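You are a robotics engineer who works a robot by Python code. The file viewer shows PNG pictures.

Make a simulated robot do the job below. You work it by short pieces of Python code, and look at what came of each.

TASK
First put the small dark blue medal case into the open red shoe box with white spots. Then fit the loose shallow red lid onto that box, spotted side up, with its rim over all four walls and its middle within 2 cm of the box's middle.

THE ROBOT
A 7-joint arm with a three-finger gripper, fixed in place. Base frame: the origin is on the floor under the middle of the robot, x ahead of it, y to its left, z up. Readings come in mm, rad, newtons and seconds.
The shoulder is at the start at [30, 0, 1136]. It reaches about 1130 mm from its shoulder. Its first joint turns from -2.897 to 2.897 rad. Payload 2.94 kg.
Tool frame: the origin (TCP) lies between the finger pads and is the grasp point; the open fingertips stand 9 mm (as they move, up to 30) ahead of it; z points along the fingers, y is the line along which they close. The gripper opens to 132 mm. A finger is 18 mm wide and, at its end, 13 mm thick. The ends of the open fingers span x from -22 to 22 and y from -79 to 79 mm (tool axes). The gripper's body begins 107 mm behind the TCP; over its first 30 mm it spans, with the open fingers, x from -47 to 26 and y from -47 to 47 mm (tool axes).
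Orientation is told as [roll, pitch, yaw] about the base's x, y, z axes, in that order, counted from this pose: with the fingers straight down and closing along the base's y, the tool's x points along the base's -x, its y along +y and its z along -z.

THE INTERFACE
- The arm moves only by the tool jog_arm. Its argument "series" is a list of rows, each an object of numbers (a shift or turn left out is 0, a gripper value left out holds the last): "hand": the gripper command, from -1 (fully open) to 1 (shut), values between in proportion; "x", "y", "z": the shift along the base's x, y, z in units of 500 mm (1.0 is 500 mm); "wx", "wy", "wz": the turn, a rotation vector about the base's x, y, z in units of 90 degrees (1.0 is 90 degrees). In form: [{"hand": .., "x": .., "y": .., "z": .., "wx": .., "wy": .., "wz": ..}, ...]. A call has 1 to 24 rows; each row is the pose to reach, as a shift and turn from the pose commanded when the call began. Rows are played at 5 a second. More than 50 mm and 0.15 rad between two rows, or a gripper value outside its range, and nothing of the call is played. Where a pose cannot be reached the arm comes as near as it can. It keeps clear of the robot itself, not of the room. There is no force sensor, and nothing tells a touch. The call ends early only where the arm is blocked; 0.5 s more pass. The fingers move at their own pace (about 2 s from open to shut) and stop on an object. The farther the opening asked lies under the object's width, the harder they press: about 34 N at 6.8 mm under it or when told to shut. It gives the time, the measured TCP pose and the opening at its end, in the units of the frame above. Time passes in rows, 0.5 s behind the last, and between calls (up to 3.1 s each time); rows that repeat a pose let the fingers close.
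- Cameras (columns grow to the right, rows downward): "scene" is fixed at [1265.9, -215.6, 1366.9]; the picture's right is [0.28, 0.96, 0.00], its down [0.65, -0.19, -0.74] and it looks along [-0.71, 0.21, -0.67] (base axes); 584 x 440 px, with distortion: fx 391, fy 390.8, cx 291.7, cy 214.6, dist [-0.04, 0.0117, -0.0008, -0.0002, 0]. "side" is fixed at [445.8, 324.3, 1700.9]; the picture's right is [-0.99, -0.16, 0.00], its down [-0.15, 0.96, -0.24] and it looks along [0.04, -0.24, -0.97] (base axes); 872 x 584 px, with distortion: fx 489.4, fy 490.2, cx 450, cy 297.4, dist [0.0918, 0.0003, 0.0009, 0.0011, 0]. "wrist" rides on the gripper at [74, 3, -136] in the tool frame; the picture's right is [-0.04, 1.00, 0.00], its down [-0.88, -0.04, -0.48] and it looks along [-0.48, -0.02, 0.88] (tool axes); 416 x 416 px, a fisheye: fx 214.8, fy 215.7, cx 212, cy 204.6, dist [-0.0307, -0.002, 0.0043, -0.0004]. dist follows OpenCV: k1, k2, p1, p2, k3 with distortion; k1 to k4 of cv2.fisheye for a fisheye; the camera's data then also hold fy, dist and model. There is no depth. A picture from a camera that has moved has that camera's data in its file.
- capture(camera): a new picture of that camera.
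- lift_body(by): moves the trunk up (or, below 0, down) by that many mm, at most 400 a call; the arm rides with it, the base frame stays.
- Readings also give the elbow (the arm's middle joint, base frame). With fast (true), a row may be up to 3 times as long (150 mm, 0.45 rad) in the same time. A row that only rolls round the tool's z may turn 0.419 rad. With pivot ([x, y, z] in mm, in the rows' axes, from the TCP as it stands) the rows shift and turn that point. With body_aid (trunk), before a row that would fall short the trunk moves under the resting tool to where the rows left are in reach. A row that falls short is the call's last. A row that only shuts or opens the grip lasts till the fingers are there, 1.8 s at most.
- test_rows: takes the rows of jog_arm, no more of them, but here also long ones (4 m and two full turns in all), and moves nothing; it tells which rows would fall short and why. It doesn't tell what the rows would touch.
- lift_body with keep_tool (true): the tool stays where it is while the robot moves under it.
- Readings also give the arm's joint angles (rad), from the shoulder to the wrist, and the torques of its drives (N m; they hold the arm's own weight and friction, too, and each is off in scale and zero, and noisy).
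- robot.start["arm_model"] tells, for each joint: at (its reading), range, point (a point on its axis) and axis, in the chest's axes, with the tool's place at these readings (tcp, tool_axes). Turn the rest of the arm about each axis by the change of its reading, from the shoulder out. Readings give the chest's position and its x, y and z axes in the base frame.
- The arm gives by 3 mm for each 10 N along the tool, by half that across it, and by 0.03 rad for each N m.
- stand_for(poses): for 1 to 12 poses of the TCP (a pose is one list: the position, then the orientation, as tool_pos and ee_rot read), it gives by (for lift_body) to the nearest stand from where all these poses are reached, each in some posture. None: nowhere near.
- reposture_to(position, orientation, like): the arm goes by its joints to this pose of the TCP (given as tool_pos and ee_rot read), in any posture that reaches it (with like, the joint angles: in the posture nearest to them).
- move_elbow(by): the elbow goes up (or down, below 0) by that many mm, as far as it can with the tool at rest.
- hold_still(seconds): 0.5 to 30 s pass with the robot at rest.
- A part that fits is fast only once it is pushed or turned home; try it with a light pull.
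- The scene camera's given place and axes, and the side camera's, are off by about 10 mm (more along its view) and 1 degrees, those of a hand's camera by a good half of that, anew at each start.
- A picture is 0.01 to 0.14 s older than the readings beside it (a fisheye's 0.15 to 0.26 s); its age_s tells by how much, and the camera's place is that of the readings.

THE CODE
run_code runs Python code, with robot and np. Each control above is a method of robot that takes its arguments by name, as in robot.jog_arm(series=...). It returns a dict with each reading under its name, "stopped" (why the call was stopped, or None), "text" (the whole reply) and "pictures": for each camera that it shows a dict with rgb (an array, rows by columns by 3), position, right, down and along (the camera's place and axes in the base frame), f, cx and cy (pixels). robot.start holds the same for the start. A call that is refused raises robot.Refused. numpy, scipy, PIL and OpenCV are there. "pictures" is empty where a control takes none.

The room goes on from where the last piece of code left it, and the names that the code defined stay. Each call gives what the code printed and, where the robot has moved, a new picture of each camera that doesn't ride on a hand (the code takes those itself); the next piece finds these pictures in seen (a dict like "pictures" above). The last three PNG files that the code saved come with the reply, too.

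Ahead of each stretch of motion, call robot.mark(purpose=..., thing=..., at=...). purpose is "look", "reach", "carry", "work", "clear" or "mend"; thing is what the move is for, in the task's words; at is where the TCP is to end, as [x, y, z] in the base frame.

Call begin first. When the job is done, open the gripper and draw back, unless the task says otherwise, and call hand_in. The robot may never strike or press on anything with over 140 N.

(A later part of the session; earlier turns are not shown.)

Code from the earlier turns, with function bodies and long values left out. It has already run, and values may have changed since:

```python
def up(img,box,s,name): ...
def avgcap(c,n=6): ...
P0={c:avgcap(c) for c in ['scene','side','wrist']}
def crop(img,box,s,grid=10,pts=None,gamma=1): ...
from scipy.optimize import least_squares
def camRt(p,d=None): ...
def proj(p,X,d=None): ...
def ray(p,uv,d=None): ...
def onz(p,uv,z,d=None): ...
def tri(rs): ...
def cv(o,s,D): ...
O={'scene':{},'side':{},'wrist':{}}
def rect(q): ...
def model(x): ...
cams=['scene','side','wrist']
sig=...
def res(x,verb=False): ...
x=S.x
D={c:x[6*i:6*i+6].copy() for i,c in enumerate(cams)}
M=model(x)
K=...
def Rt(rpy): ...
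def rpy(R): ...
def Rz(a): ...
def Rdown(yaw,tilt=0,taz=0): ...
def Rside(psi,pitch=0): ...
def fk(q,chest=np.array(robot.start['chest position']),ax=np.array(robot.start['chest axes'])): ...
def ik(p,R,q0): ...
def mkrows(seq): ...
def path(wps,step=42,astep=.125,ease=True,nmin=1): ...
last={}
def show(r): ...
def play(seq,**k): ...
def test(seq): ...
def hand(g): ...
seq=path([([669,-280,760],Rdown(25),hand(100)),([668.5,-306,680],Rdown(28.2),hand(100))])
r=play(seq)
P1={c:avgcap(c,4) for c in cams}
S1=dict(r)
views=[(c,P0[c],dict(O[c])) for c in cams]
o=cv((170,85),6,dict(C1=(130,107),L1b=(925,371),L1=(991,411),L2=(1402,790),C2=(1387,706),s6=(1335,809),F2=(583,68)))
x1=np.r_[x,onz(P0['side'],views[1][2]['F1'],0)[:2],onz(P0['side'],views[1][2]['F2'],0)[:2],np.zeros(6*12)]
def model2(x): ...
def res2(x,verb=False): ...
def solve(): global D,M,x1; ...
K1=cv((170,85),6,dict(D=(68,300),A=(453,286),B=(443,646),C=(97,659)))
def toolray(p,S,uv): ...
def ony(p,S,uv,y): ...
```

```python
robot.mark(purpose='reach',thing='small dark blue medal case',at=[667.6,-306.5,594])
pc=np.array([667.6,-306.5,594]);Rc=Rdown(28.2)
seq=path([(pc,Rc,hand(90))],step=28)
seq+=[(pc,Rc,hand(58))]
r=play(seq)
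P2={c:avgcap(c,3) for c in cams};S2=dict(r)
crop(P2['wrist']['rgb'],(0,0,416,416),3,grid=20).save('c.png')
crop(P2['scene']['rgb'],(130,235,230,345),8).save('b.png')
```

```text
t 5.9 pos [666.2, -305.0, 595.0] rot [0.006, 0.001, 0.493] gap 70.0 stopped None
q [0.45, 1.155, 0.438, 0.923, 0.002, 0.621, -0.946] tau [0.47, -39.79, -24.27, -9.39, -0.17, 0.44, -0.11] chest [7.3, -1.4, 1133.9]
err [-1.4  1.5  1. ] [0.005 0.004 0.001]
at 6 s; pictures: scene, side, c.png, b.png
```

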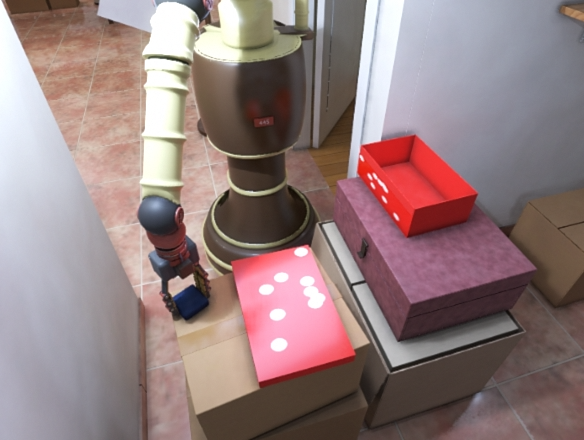

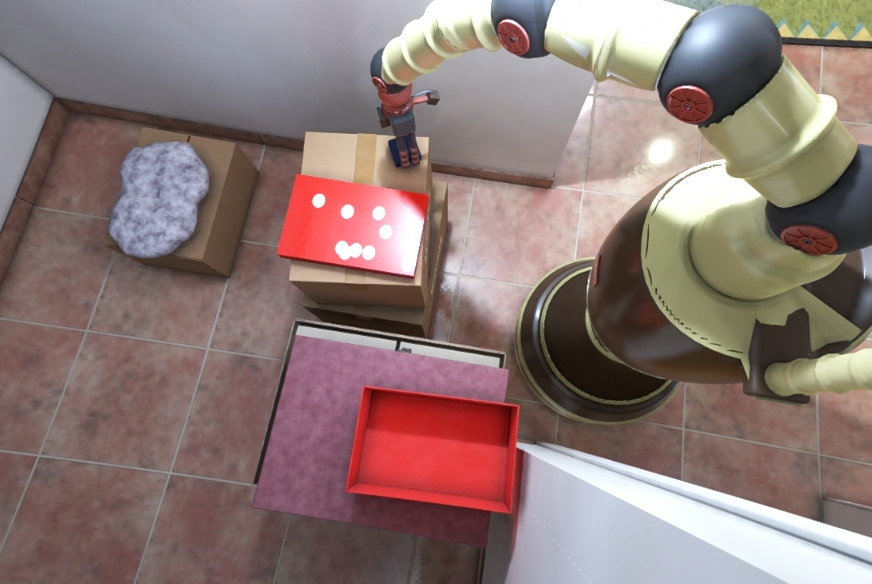

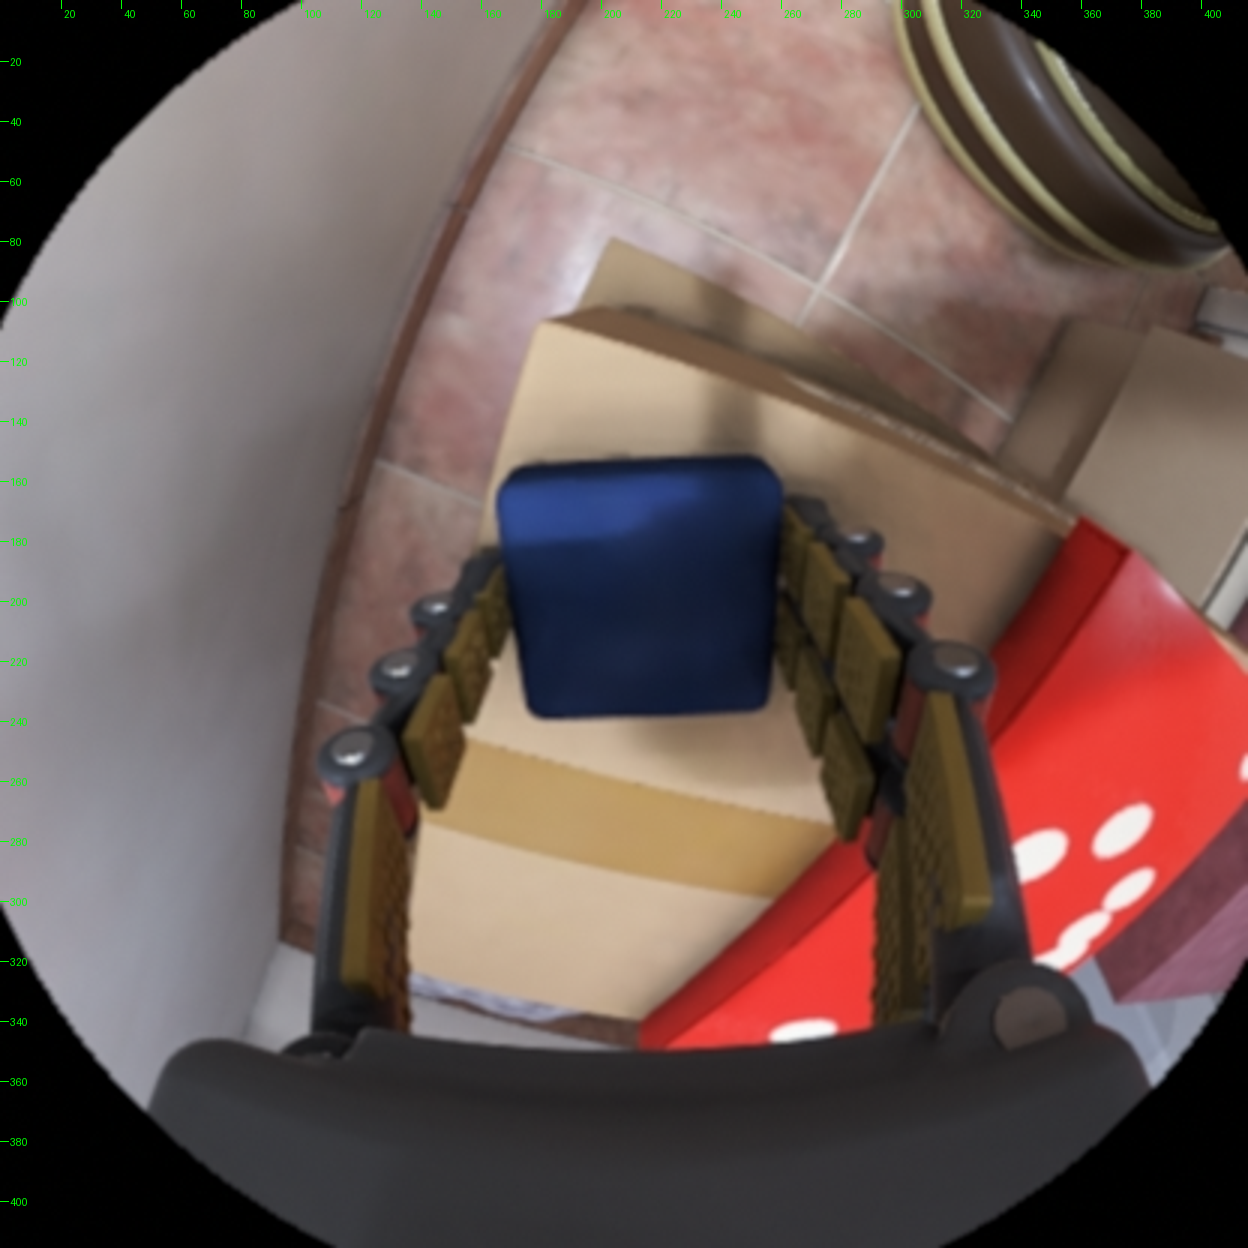

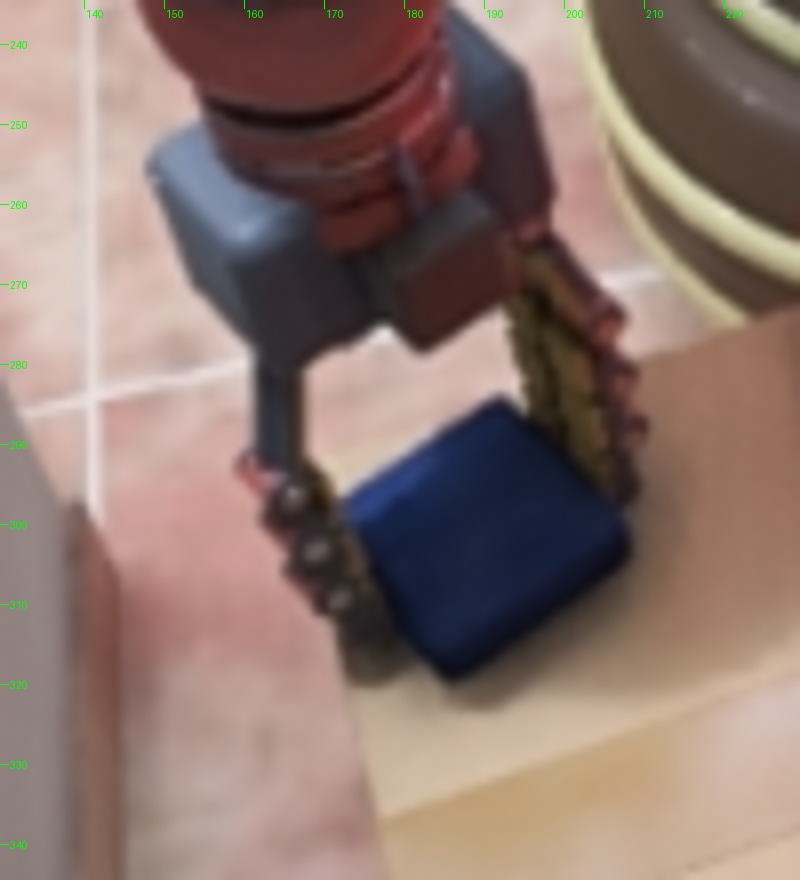

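```python
robot.mark(purpose='carry',thing='small dark blue medal case',at=[468,389,620])
h=hand(58)
seq=path([([666,-295,670],Rdown(27),h),([600,-60,770],Rdown(19),h),([490,320,790],Rdown(5),h),([468,389,755],Rdown(2.5),h)],step=45)
print(len(seq));r=play(seq)
P3={c:avgcap(c,4) for c in cams};S3=dict(r)
crop(P3['wrist']['rgb'],(0,0,416,416),3,grid=20,pts=proj(P3['wrist'],np.array([M[k] for k in M if k[0] in 'BT']),D['wrist'])).save('c.png')
```

```text
20
t 11.1 pos [465.6, 389.5, 755.6] rot [-0.001, -0.001, 0.049] gap 57.4 stopped None
q [-0.73, 0.565, 0.621, 1.449, -0.002, 0.501, 0.682] tau [0.31, -30.87, -22.06, -8.75, -0.06, 0.33, 0.13] chest [5.1, 5.4, 1134.0]
err [-2.4  0.5  0.6] [-0.001 -0.001  0.005]
at 11 s; pictures: scene, side, c.png
```

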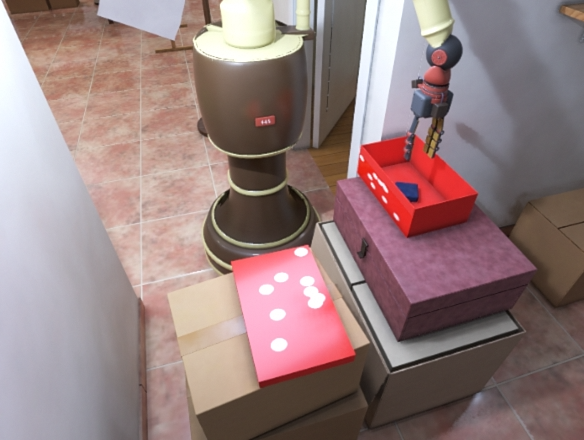

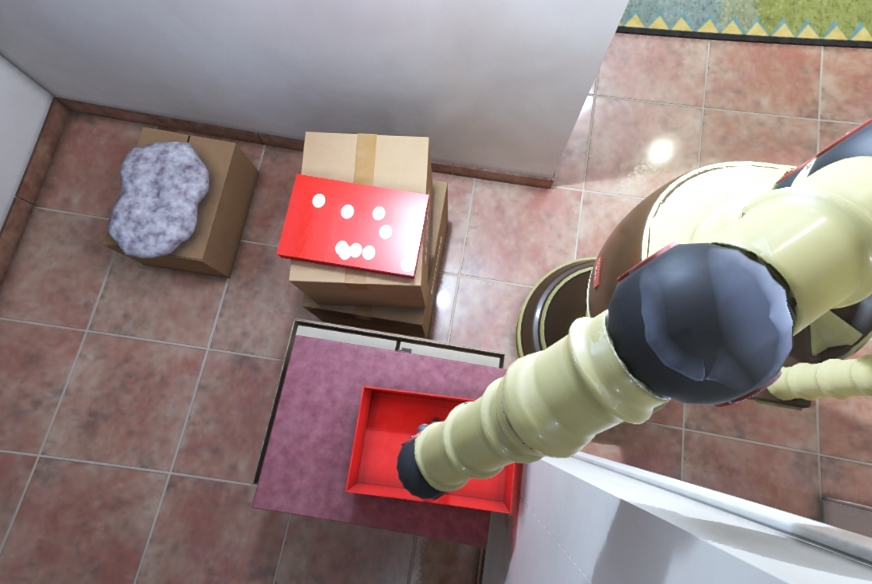

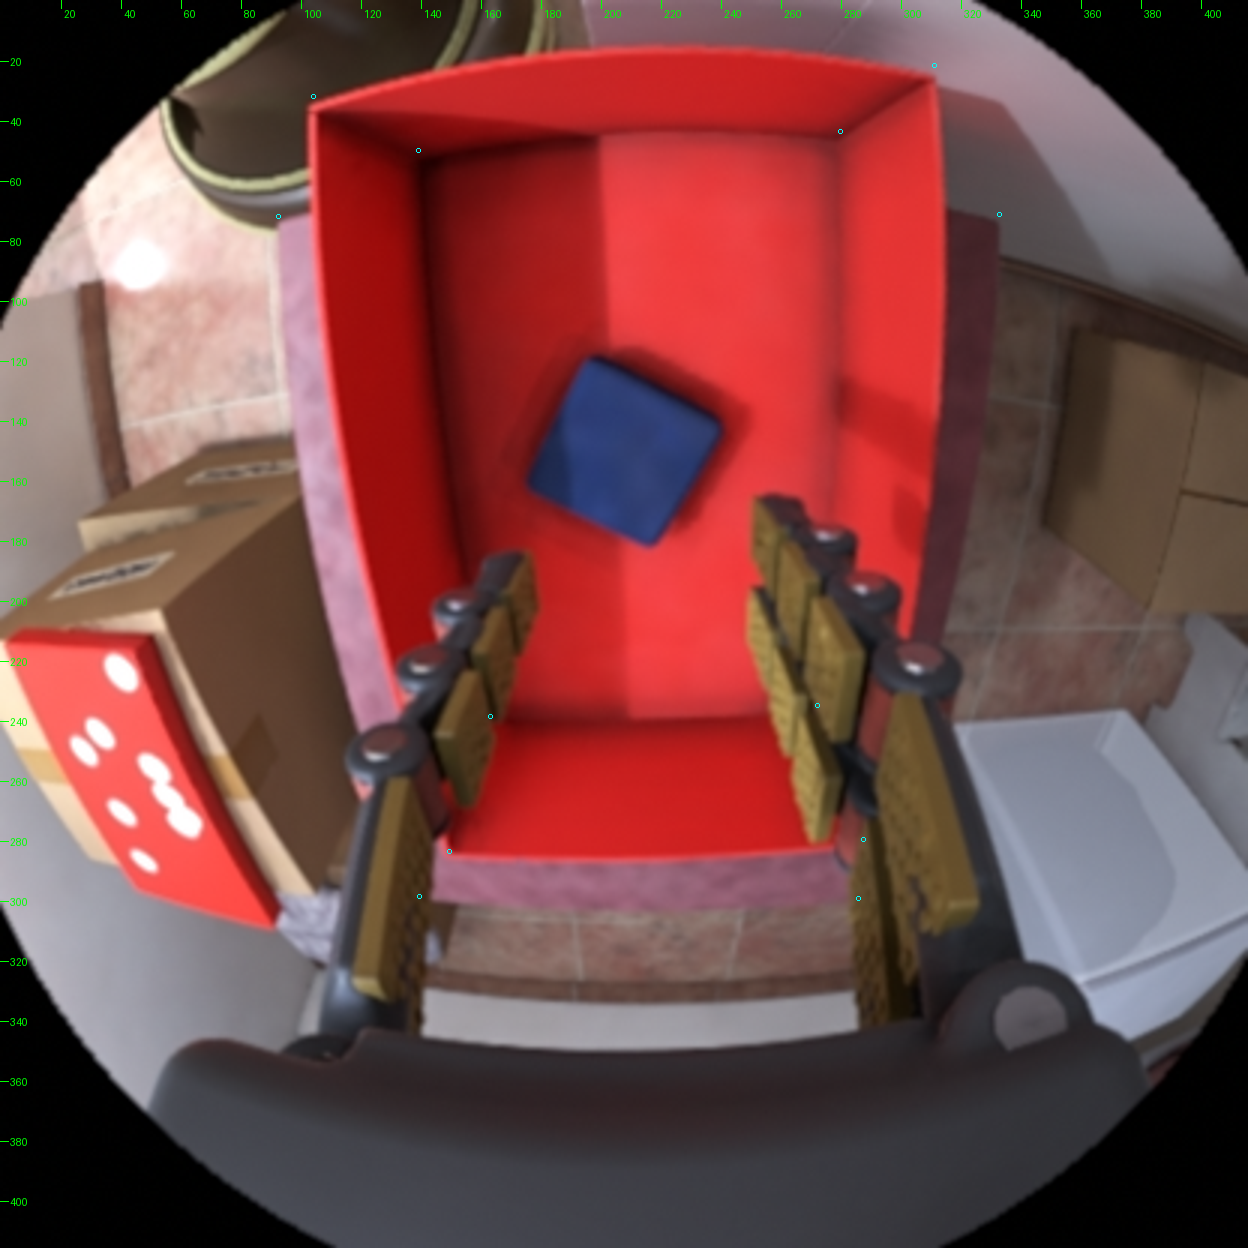

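```python
a=crop(P2['wrist']['rgb'],(95,140,345,345),5,gamma=.7);a.save('a.png')
b=crop(P3['wrist']['rgb'],(95,140,345,345),5,gamma=.7);b.save('b.png')
crop(P3['wrist']['rgb'],(80,5,345,200),5).save('c.png')
```

```text
at 11 s; pictures: a.png, b.png, c.png
```

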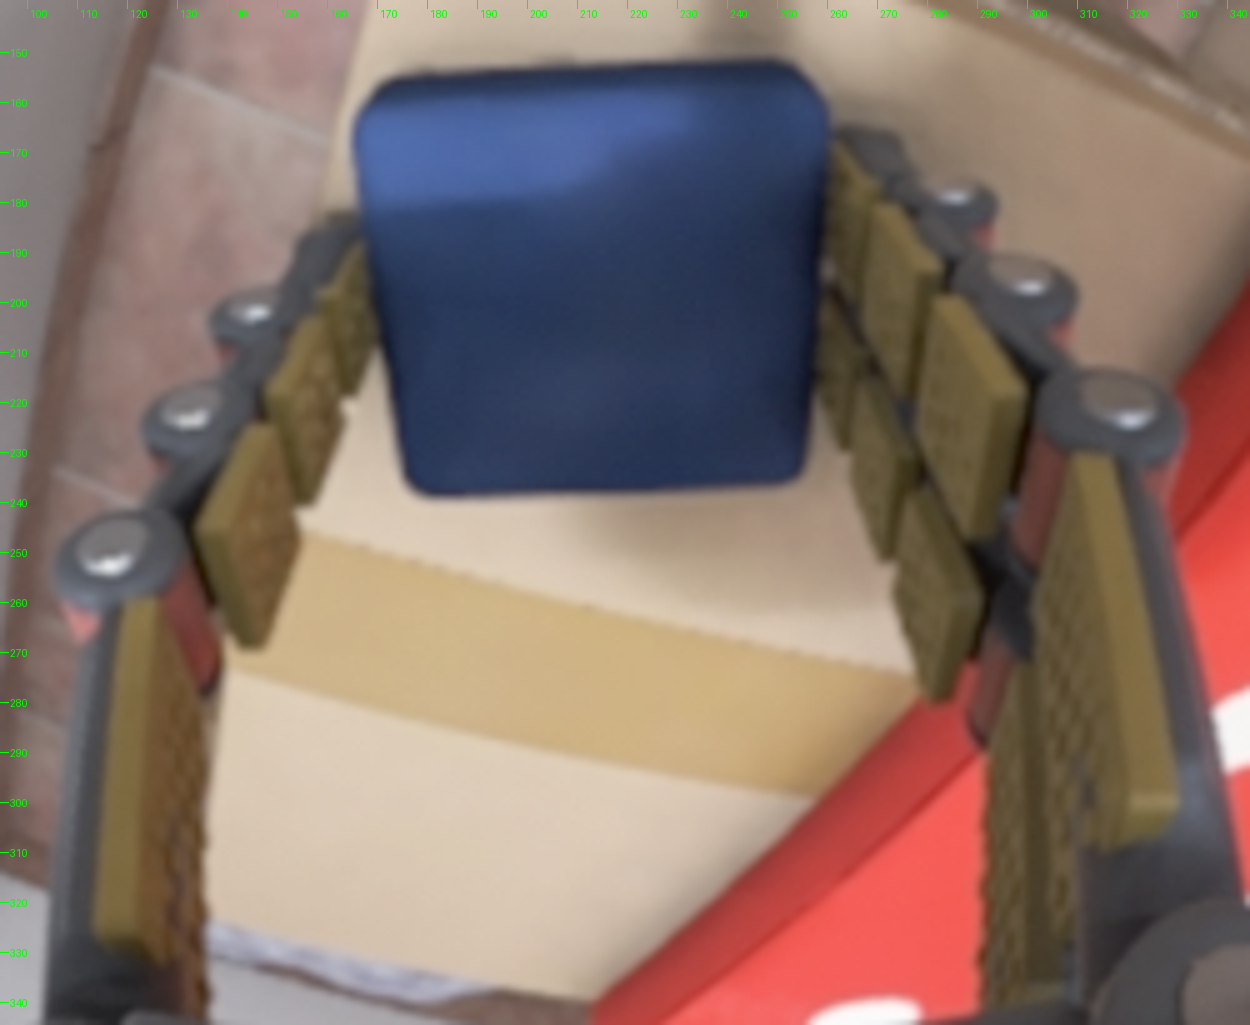

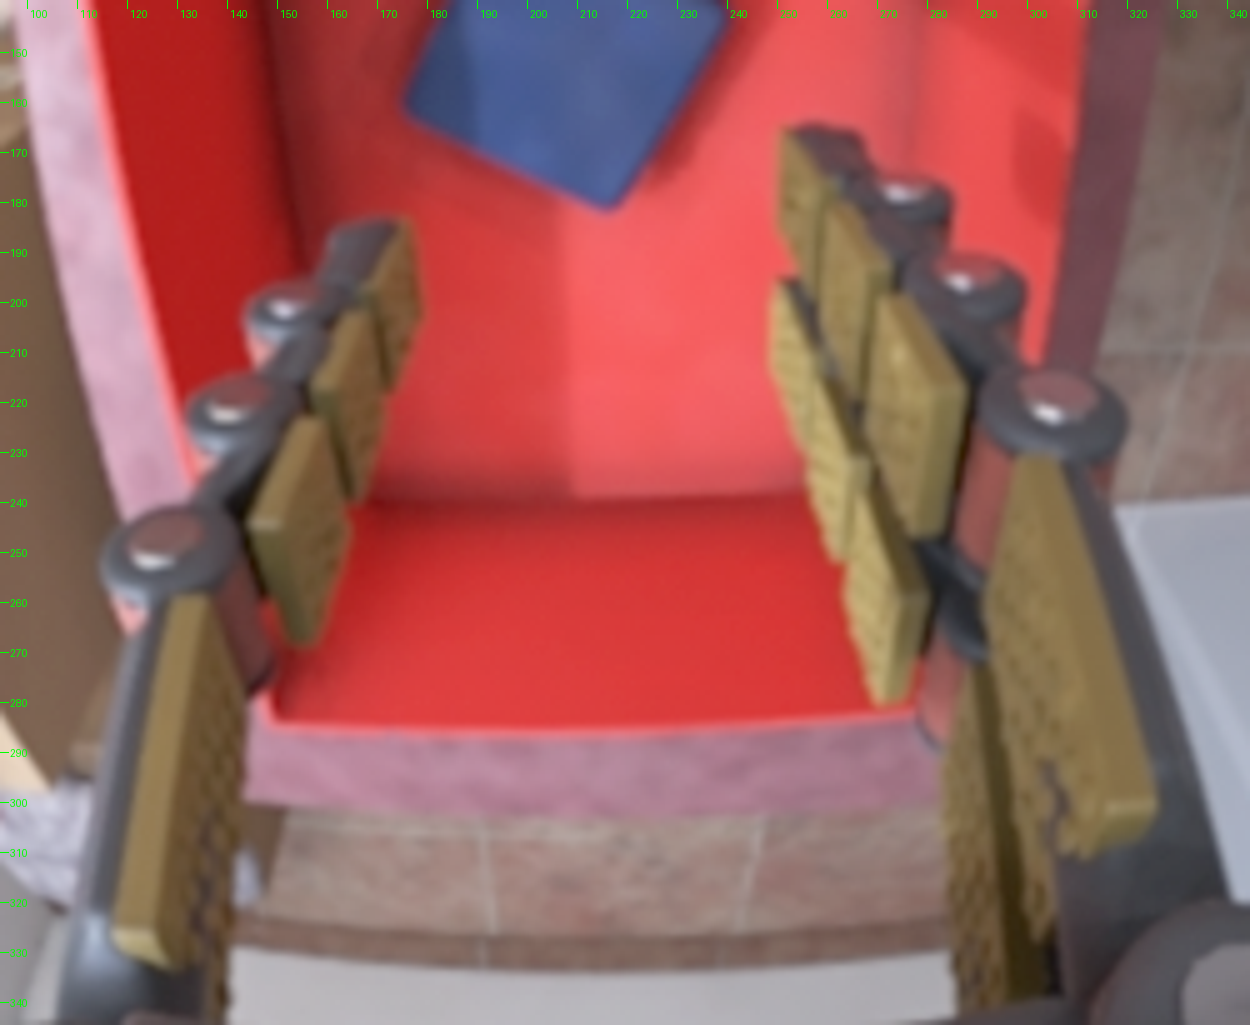

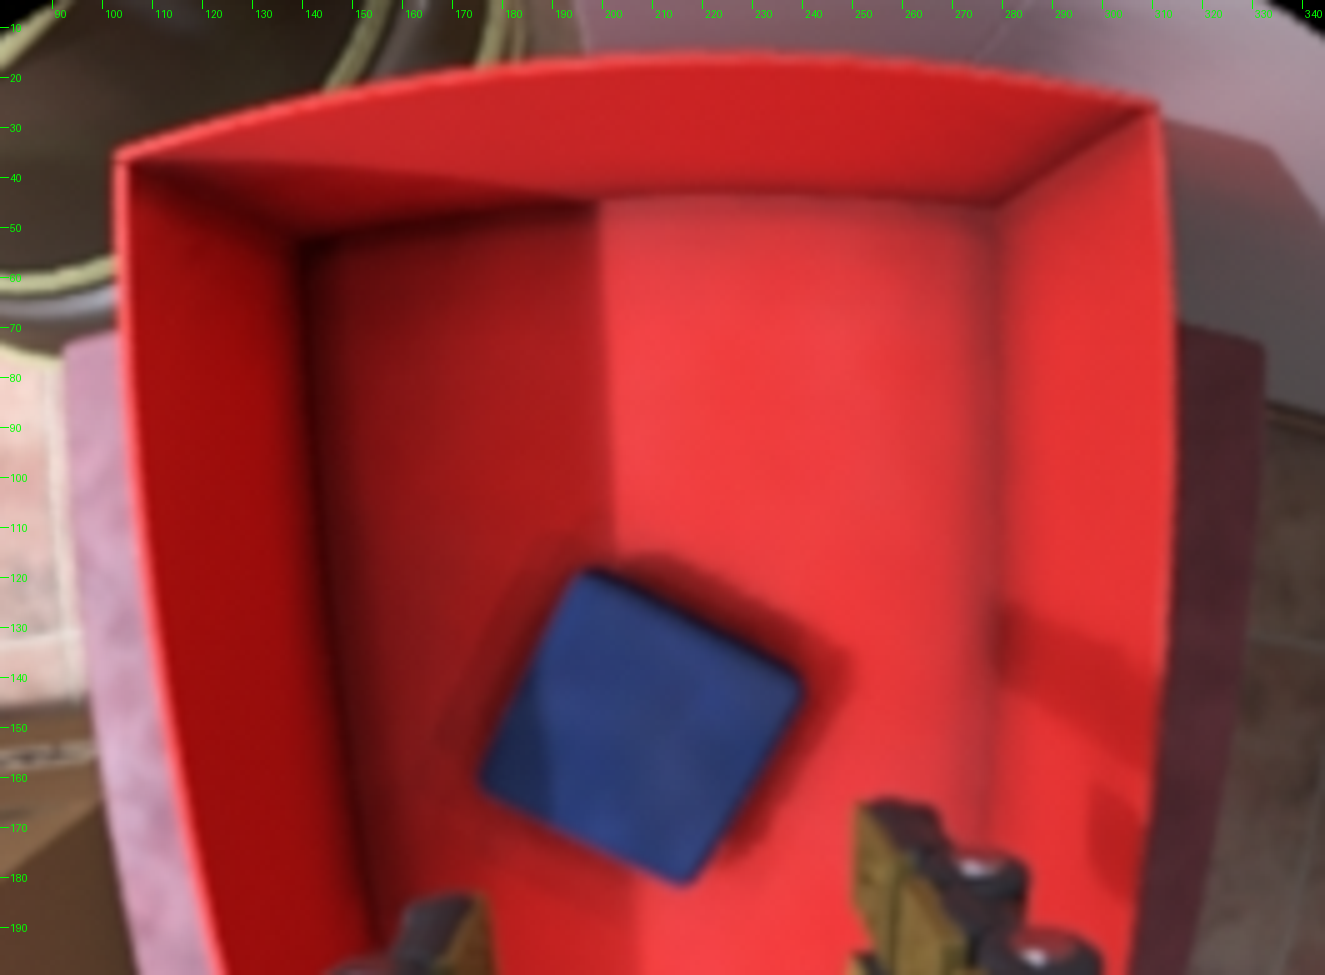

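```python
from scipy.ndimage import map_coordinates, gaussian_filter1d
def edgepts(p,d,A,B,n=20,t0=.08,t1=.92,w=3,ming=6,ch=None):
    """subpixel edge points near the projected 3D segment A-B: list of (t,uv,normal)"""
    img=p['rgb'].astype(float);out=[]
    ts=np.linspace(t0,t1,n);X=A+ts[:,None]*(B-A)
    uv=proj(p,X,d);tg=proj(p,X+(B-A)*.002,d)-uv;tg/=np.linalg.norm(tg,axis=1)[:,None];nn=np.stack([-tg[:,1],tg[:,0]],1)
    s=np.arange(-w-2,w+2.01,.1)
    for t,u,a,b in zip(ts,uv,tg,nn):
        if not(6<u[0]<img.shape[1]-6 and 6<u[1]<img.shape[0]-6): continue
        q=u+s[:,None,None]*b+np.arange(-1.5,1.6,1)[None,:,None]*a
        pr=np.stack([map_coordinates(img[...,k],[q[...,1],q[...,0]],order=1).mean(1) for k in range(3)],1)
        if ch is not None: pr=pr@np.array(ch,float)[:,None]
        g=np.linalg.norm(gaussian_filter1d(pr,5,axis=0,order=1,mode='nearest'),axis=1)*10
        g2=g[20:-20];i=np.argmax(g2)
        if g2[i]<ming or i==0 or i==len(g2)-1: continue
        i+=20;ww=np.clip(g[i-8:i+9]-.6*g[i],0,None);out.append((t,u+b*(s[i-8:i+9]@ww/ww.sum()),b))
    return out
o=cv((80,5),5,dict(B1=(114,150),B2=(1160,102),T1=(63,346),T2=(1266,345)))
o.update(cv((95,140),5,dict(B4=(268,728))))
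views.append(('wrist',P3['wrist'],o))
for v in views[:3]: v[2].pop('F1',None) if v[0]=='wrist' else None
views[2][2].pop('F2',None)
solve()
crop(P3['wrist']['rgb'],(0,195,125,325),8,pts=proj(P3['wrist'],np.array([M[k] for k in M if k[0] in 'LCs']),D['wrist'])).save('a.png')
dd=np.abs(P3['scene']['rgb'].astype(int)-P0['scene']['rgb'].astype(int)).astype(np.uint8)
crop(np.clip(dd*3.,0,255).astype(np.uint8),(325,120,545,350),4).save('b.png')
crop(P3['scene']['rgb'],(345,120,495,250),7).save('c.png')
```

```text
0 scene L3b [0.16 0.76]
0 scene B4b [-0.96  0.48]
0 scene T4 [ 0.18 -0.7 ]
1 side L2b [0.83 0.7 ]
1 side L3b [0.86 1.29]
2 wrist L4 [ 0.59 -0.61]
2 wrist B4b [-0.87 -0.21]
3 wrist L3 [-0.27 -0.69]
[[ 0.991 -2.65   0.951  0.011  0.006 -0.004]
 [-3.247  0.466 -5.293  0.008 -0.    -0.   ]
 [ 1.534 -2.777  6.002  0.002  0.01  -0.001]]
[[ 749.775  -82.271   -0.003  329.65   210.131  590.61 ]
 [ 470.166  388.669    0.038  318.304  199.066  690.748]
 [ 749.359 -142.667    0.12   317.61   397.221  559.629]
 [ 581.601  386.273   -0.003  495.106  365.401  580.688]]
[[2.75  2.423 0.003 0.962 0.701 3.071]
 [3.064 2.697 0.003 0.957 0.771 3.333]
 [2.786 2.473 0.002 0.988 1.104 3.05 ]
 [2.967 2.637 0.002 1.304 1.152 3.305]]
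at 11 s; pictures: a.png, b.png, c.png
```

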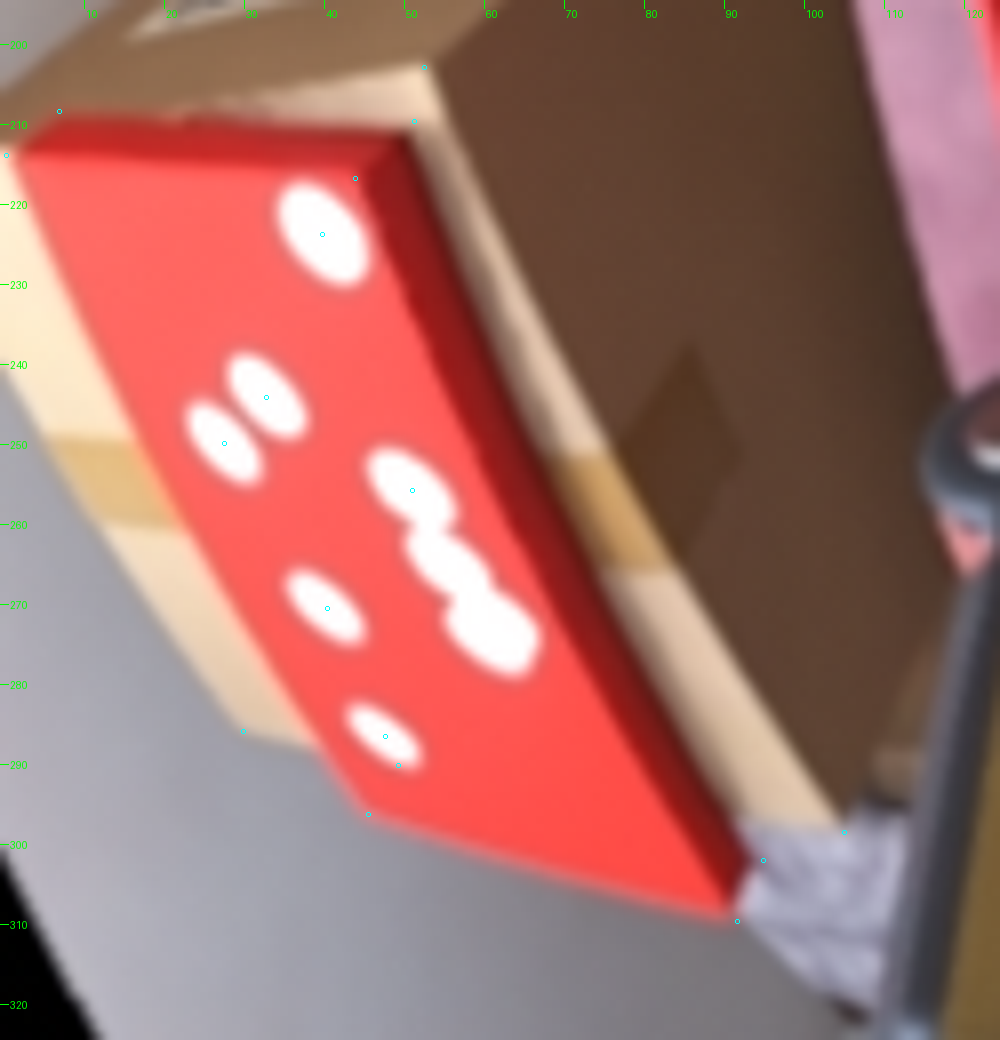

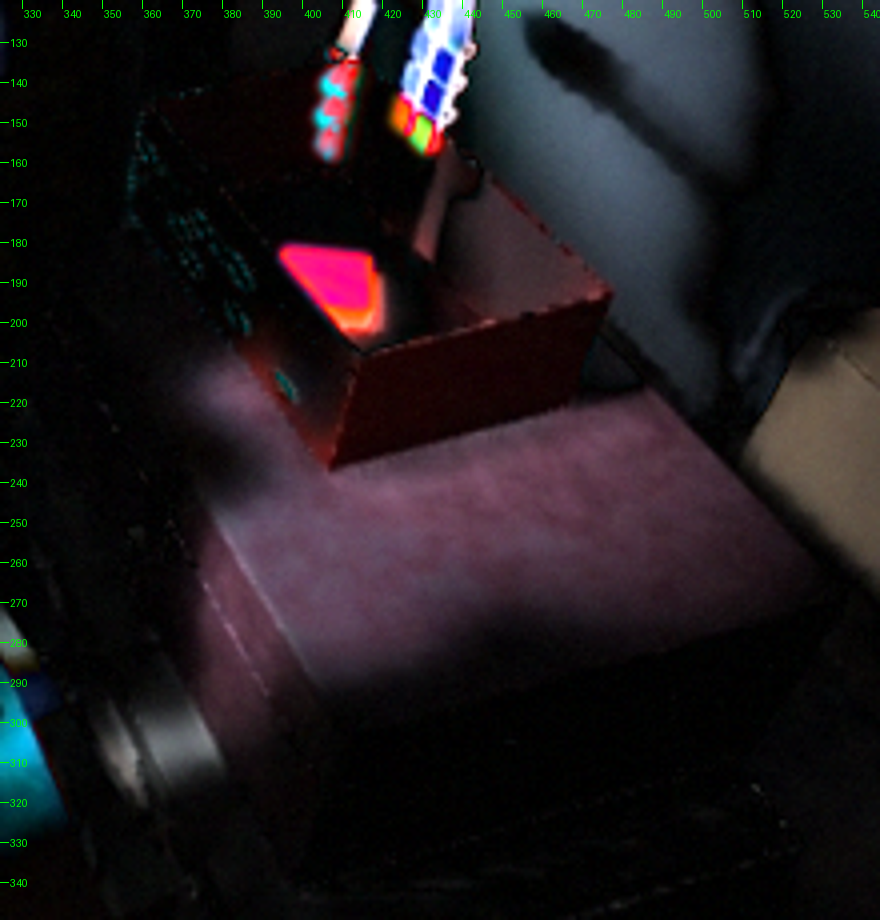

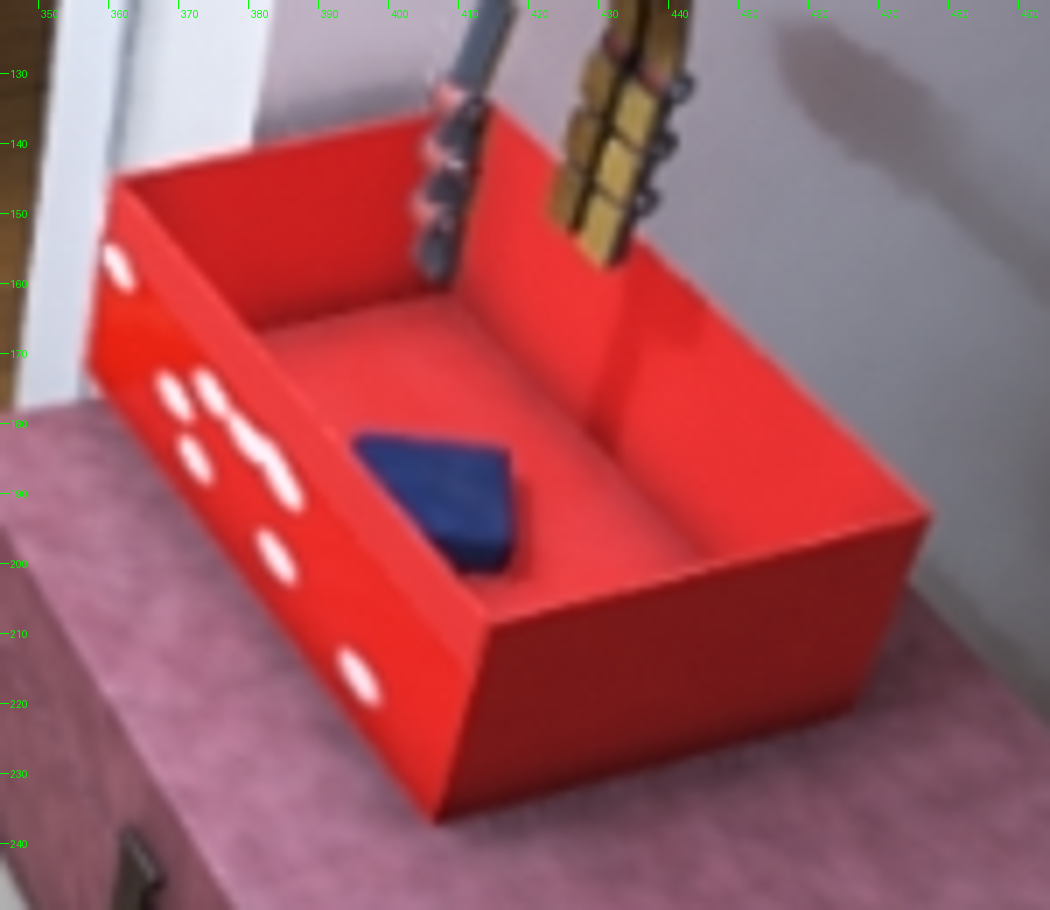

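```python
LL,LW=329.6,210.1;zL=590.6;zC=560.
cL=np.array([749.8,-82.3]);yL=-0.17
def tipz(g): return 30-(55-np.sqrt(55**2-((g-46)/2)**2))
def fingerpts(g):
    zs=np.linspace(tipz(g)-45,tipz(g),46)
    th=np.array([[a,-g/2-b,z] for a in(-9,9) for b in (0,13) for z in zs]);tw=np.array([[a,g/2+b,z] for a in(-22,22) for b in (0,13) for z in zs]);return th,tw
Rrel=Rdown(20,14,8)
th,tw=fingerpts(132);th=th@Rrel.T;tw=tw@Rrel.T
zT=zC+7-min(th[:,2].min(),tw[:,2].min());print('zT',zT,'tips',zT+th[:,2].min(),zT+tw[:,2].min())
a=th[th[:,2]+zT<zL];b=tw[tw[:,2]+zT<zL]
Trel=np.array([LL/2-a[:,0].min(),LW/2-b[:,1].min(),zT]);print(Trel,Trel+a[np.argmin(a[:,0])],Trel+b[np.argmin(b[:,1])])
piv=np.array([581.,16,0])
def lidpose(ang):
    R=Rz(ang);return piv+R@(np.r_[cL,0]-piv),R@Rz(yL)
def pushpose(ang,off=(0,0,0)):
    c,R=lidpose(ang);return c+R@(Trel+np.array(off)),R@Rrel
nC=(M['C4']-M['C1'])/np.linalg.norm(M['C4']-M['C1'])
for ang in(-38,-41,-43,-46):
    c,R=lidpose(ang);g=c+R@[0,-LW/2,0];dz=R@[0,1,0]
    print(ang,c.round(),'COM in',round((c-M['C1'])@nC),'grasp',g.round(),round((g-M['C1'])@nC),'thumb',round((g+19*dz+9*R@[1,0,0]-M['C1'])@nC),'wrist',(g-278*dz).round())
p0,Rp0=pushpose(0,(9,9,0));print(p0)
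seqA=path([([520,345,765],Rdown(6,2,8),hand(85)),([800,70,720],Rdown(17,12,8),-1),(p0+[-3,3,55],Rp0,-1),(p0,Rp0,-1)],step=42)
print(len(seqA));_=test(seqA)
q=np.array(last['joint angles'])
for p,R,h in seqA[::3]+[seqA[-1]]+[pushpose(a)+(0,) for a in(-10,-25,-42)]:
    q,e=ik(p,R,q);print(p.round(),q.round(2),round(e,1))
```

```text
zT 585.1963687656563 tips 577.36952578489 567.0
[151.717  50.871 585.196] [164.8   -14.372 589.983] [106.223 105.05  589.971]
-38 [ 653. -165.    0.] COM in 61 grasp [ 589. -248.    0.] -13 thumb 6 wrist [ 417. -467.    0.]
-41 [ 644. -169.    0.] COM in 51 grasp [ 575. -248.    0.] -27 thumb -7 wrist [ 392. -457.    0.]
-43 [ 637. -171.    0.] COM in 44 grasp [ 566. -248.    0.] -36 thumb -16 wrist [ 375. -450.    0.]
-46 [ 628. -174.    0.] COM in 34 grasp [ 552. -246.    0.] -50 thumb -29 wrist [ 351. -439.    0.]
[910.694 -22.907 585.196]
18
every row is in reach
[485. 375. 759.] [-0.69  0.58  0.61  1.43 -0.01  0.51  0.64] 0.0
[574. 294. 763.] [-0.51  0.61  0.6   1.39 -0.06  0.49  0.41] 0.0
[659. 208. 753.] [-0.33  0.69  0.56  1.3  -0.06  0.47  0.18] 0.0
[744. 123. 735.] [-0.17  0.83  0.51  1.15 -0.02  0.49 -0.07] 0.0
[831.  43. 708.] [-0.05  1.06  0.39  0.9   0.04  0.57 -0.29] 0.0
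[907. -19. 644.] [ 0.04  1.52  0.12  0.5   0.06  0.76 -0.42] 0.0
[911. -23. 585.] [ 0.04  1.91 -0.18  0.28  0.05  0.89 -0.42] 1.0
[888. -87. 585.] [ 0.11  1.67 -0.05  0.6   0.03  0.68 -0.3 ] 0.0
[ 851. -163.  585.] [ 0.19  1.54  0.02  0.77 -0.05  0.56 -0.06] 0.0
[ 787. -234.  585.] [ 0.27  1.39  0.13  0.97 -0.18  0.43  0.27] 0.0
at 11 s; pictures: scene, side
```

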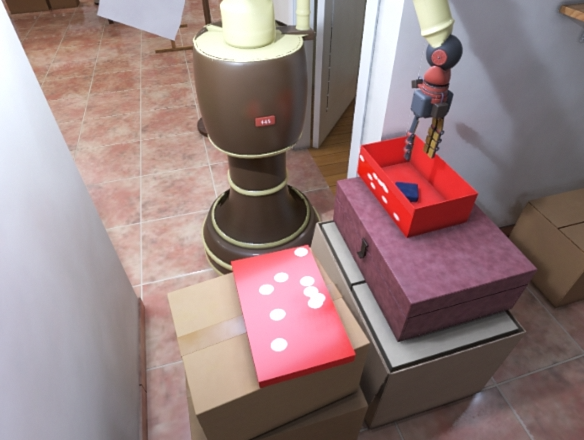

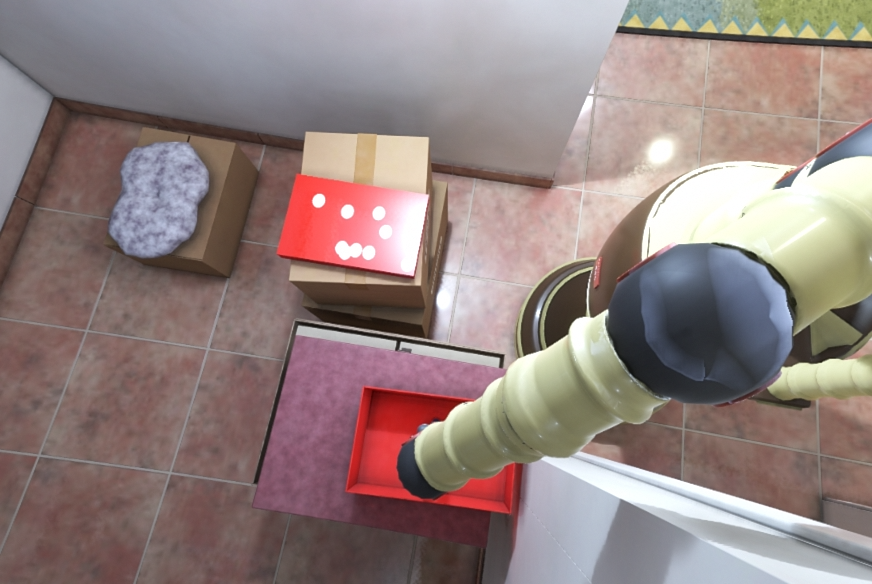

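```python
def relpose(tilt):
    Rrel=Rdown(20,tilt,22)
    th,tw=fingerpts(132);th=th@Rrel.T;tw=tw@Rrel.T
    zT=zC+6.5-min(th[:,2].min(),tw[:,2].min())
    a=th[th[:,2]+zT<zL];b=tw[tw[:,2]+zT<zL]
    return np.array([LL/2-a[:,0].min(),LW/2-b[:,1].min(),zT]),Rrel,(zT+th[:,2].min(),zT+tw[:,2].min())
def pushpose(ang,off=(0,0,0)):
    Trel,Rrel,_=relpose(np.interp(-ang,[0,43],[20,11]))
    c,R=lidpose(ang);return c+R@(Trel+np.array(off)),R@Rrel
print(relpose(20)[::2],relpose(11)[::2])
p0,Rp0=pushpose(0,(9,9,0));print(p0)
seqA=path([([520,345,765],Rdown(6,3,22),hand(85)),([795,70,720],Rdown(17,16,22),-1),(p0+[-2,2,50],Rp0,-1),(p0,Rp0,-1)],step=42)
print(len(seqA));_=test(seqA)
q=np.array(last['joint angles'])
for p,R,h in seqA[::4]+[seqA[-1]]+[pushpose(a)+(0,) for a in(-10,-25,-42)]:
    q,e=ik(p,R,q);print(p.round(),q.round(2),round(e,1))
robot.mark(purpose='reach',thing='loose shallow red lid',at=p0.round().tolist())
r=play(seqA)
P4={c:avgcap(c,4) for c in cams};S4=dict(r)
crop(P4['wrist']['rgb'],(0,0,416,416),3,grid=20,pts=proj(P4['wrist'],np.array([M[k] for k in M if k[0] in 'LCs']),D['wrist'])).save('c.png')
crop(P4['scene']['rgb'],(230,250,400,420),6).save('b.png')
```

```text
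(array([154.082,  52.123, 581.964]), (np.float64(569.212785345334), np.float64(566.5))) (array([152.74 ,  51.471, 579.378]), (np.float64(568.0134308797786), np.float64(566.5)))
[913.062 -21.662 581.964]
18
every row is in reach
[485. 375. 759.] [-0.69  0.58  0.62  1.43 -0.01  0.5   0.64] 0.0
[603. 264. 761.] [-0.44  0.6   0.61  1.39 -0.03  0.42  0.3 ] 0.0
[714. 148. 742.] [-0.2   0.73  0.58  1.23  0.09  0.4  -0.12] 0.0
[830.  41. 707.] [-0.02  1.01  0.46  0.92  0.23  0.48 -0.48] 0.0
[913. -21. 600.] [ 0.07  1.59  0.13  0.46  0.25  0.66 -0.59] 0.0
[913. -22. 582.] [ 0.07  1.68  0.08  0.4   0.24  0.68 -0.58] 0.0
[891. -86. 581.] [ 0.13  1.57  0.16  0.52  0.18  0.61 -0.44] 0.0
[ 853. -163.  581.] [ 0.21  1.48  0.22  0.62  0.07  0.58 -0.17] 0.0
[ 788. -234.  579.] [ 0.3   1.35  0.3   0.76 -0.02  0.53  0.11] 0.0
t 15.7 pos [913.2, -24.6, 584.2] rot [0.014, -0.349, 0.342] gap 132.1 stopped None
q [0.073, 1.574, 0.19, 0.431, 0.258, 0.639, -0.604] tau [1.09, -44.15, -27.26, -13.63, 0.25, -0.07, 0.12] chest [8.3, -0.1, 1135.1]
err [ 0.1 -2.9  2.2] [ 0.001  0.    -0.001]
at 16 s; pictures: scene, side, c.png, b.png
```

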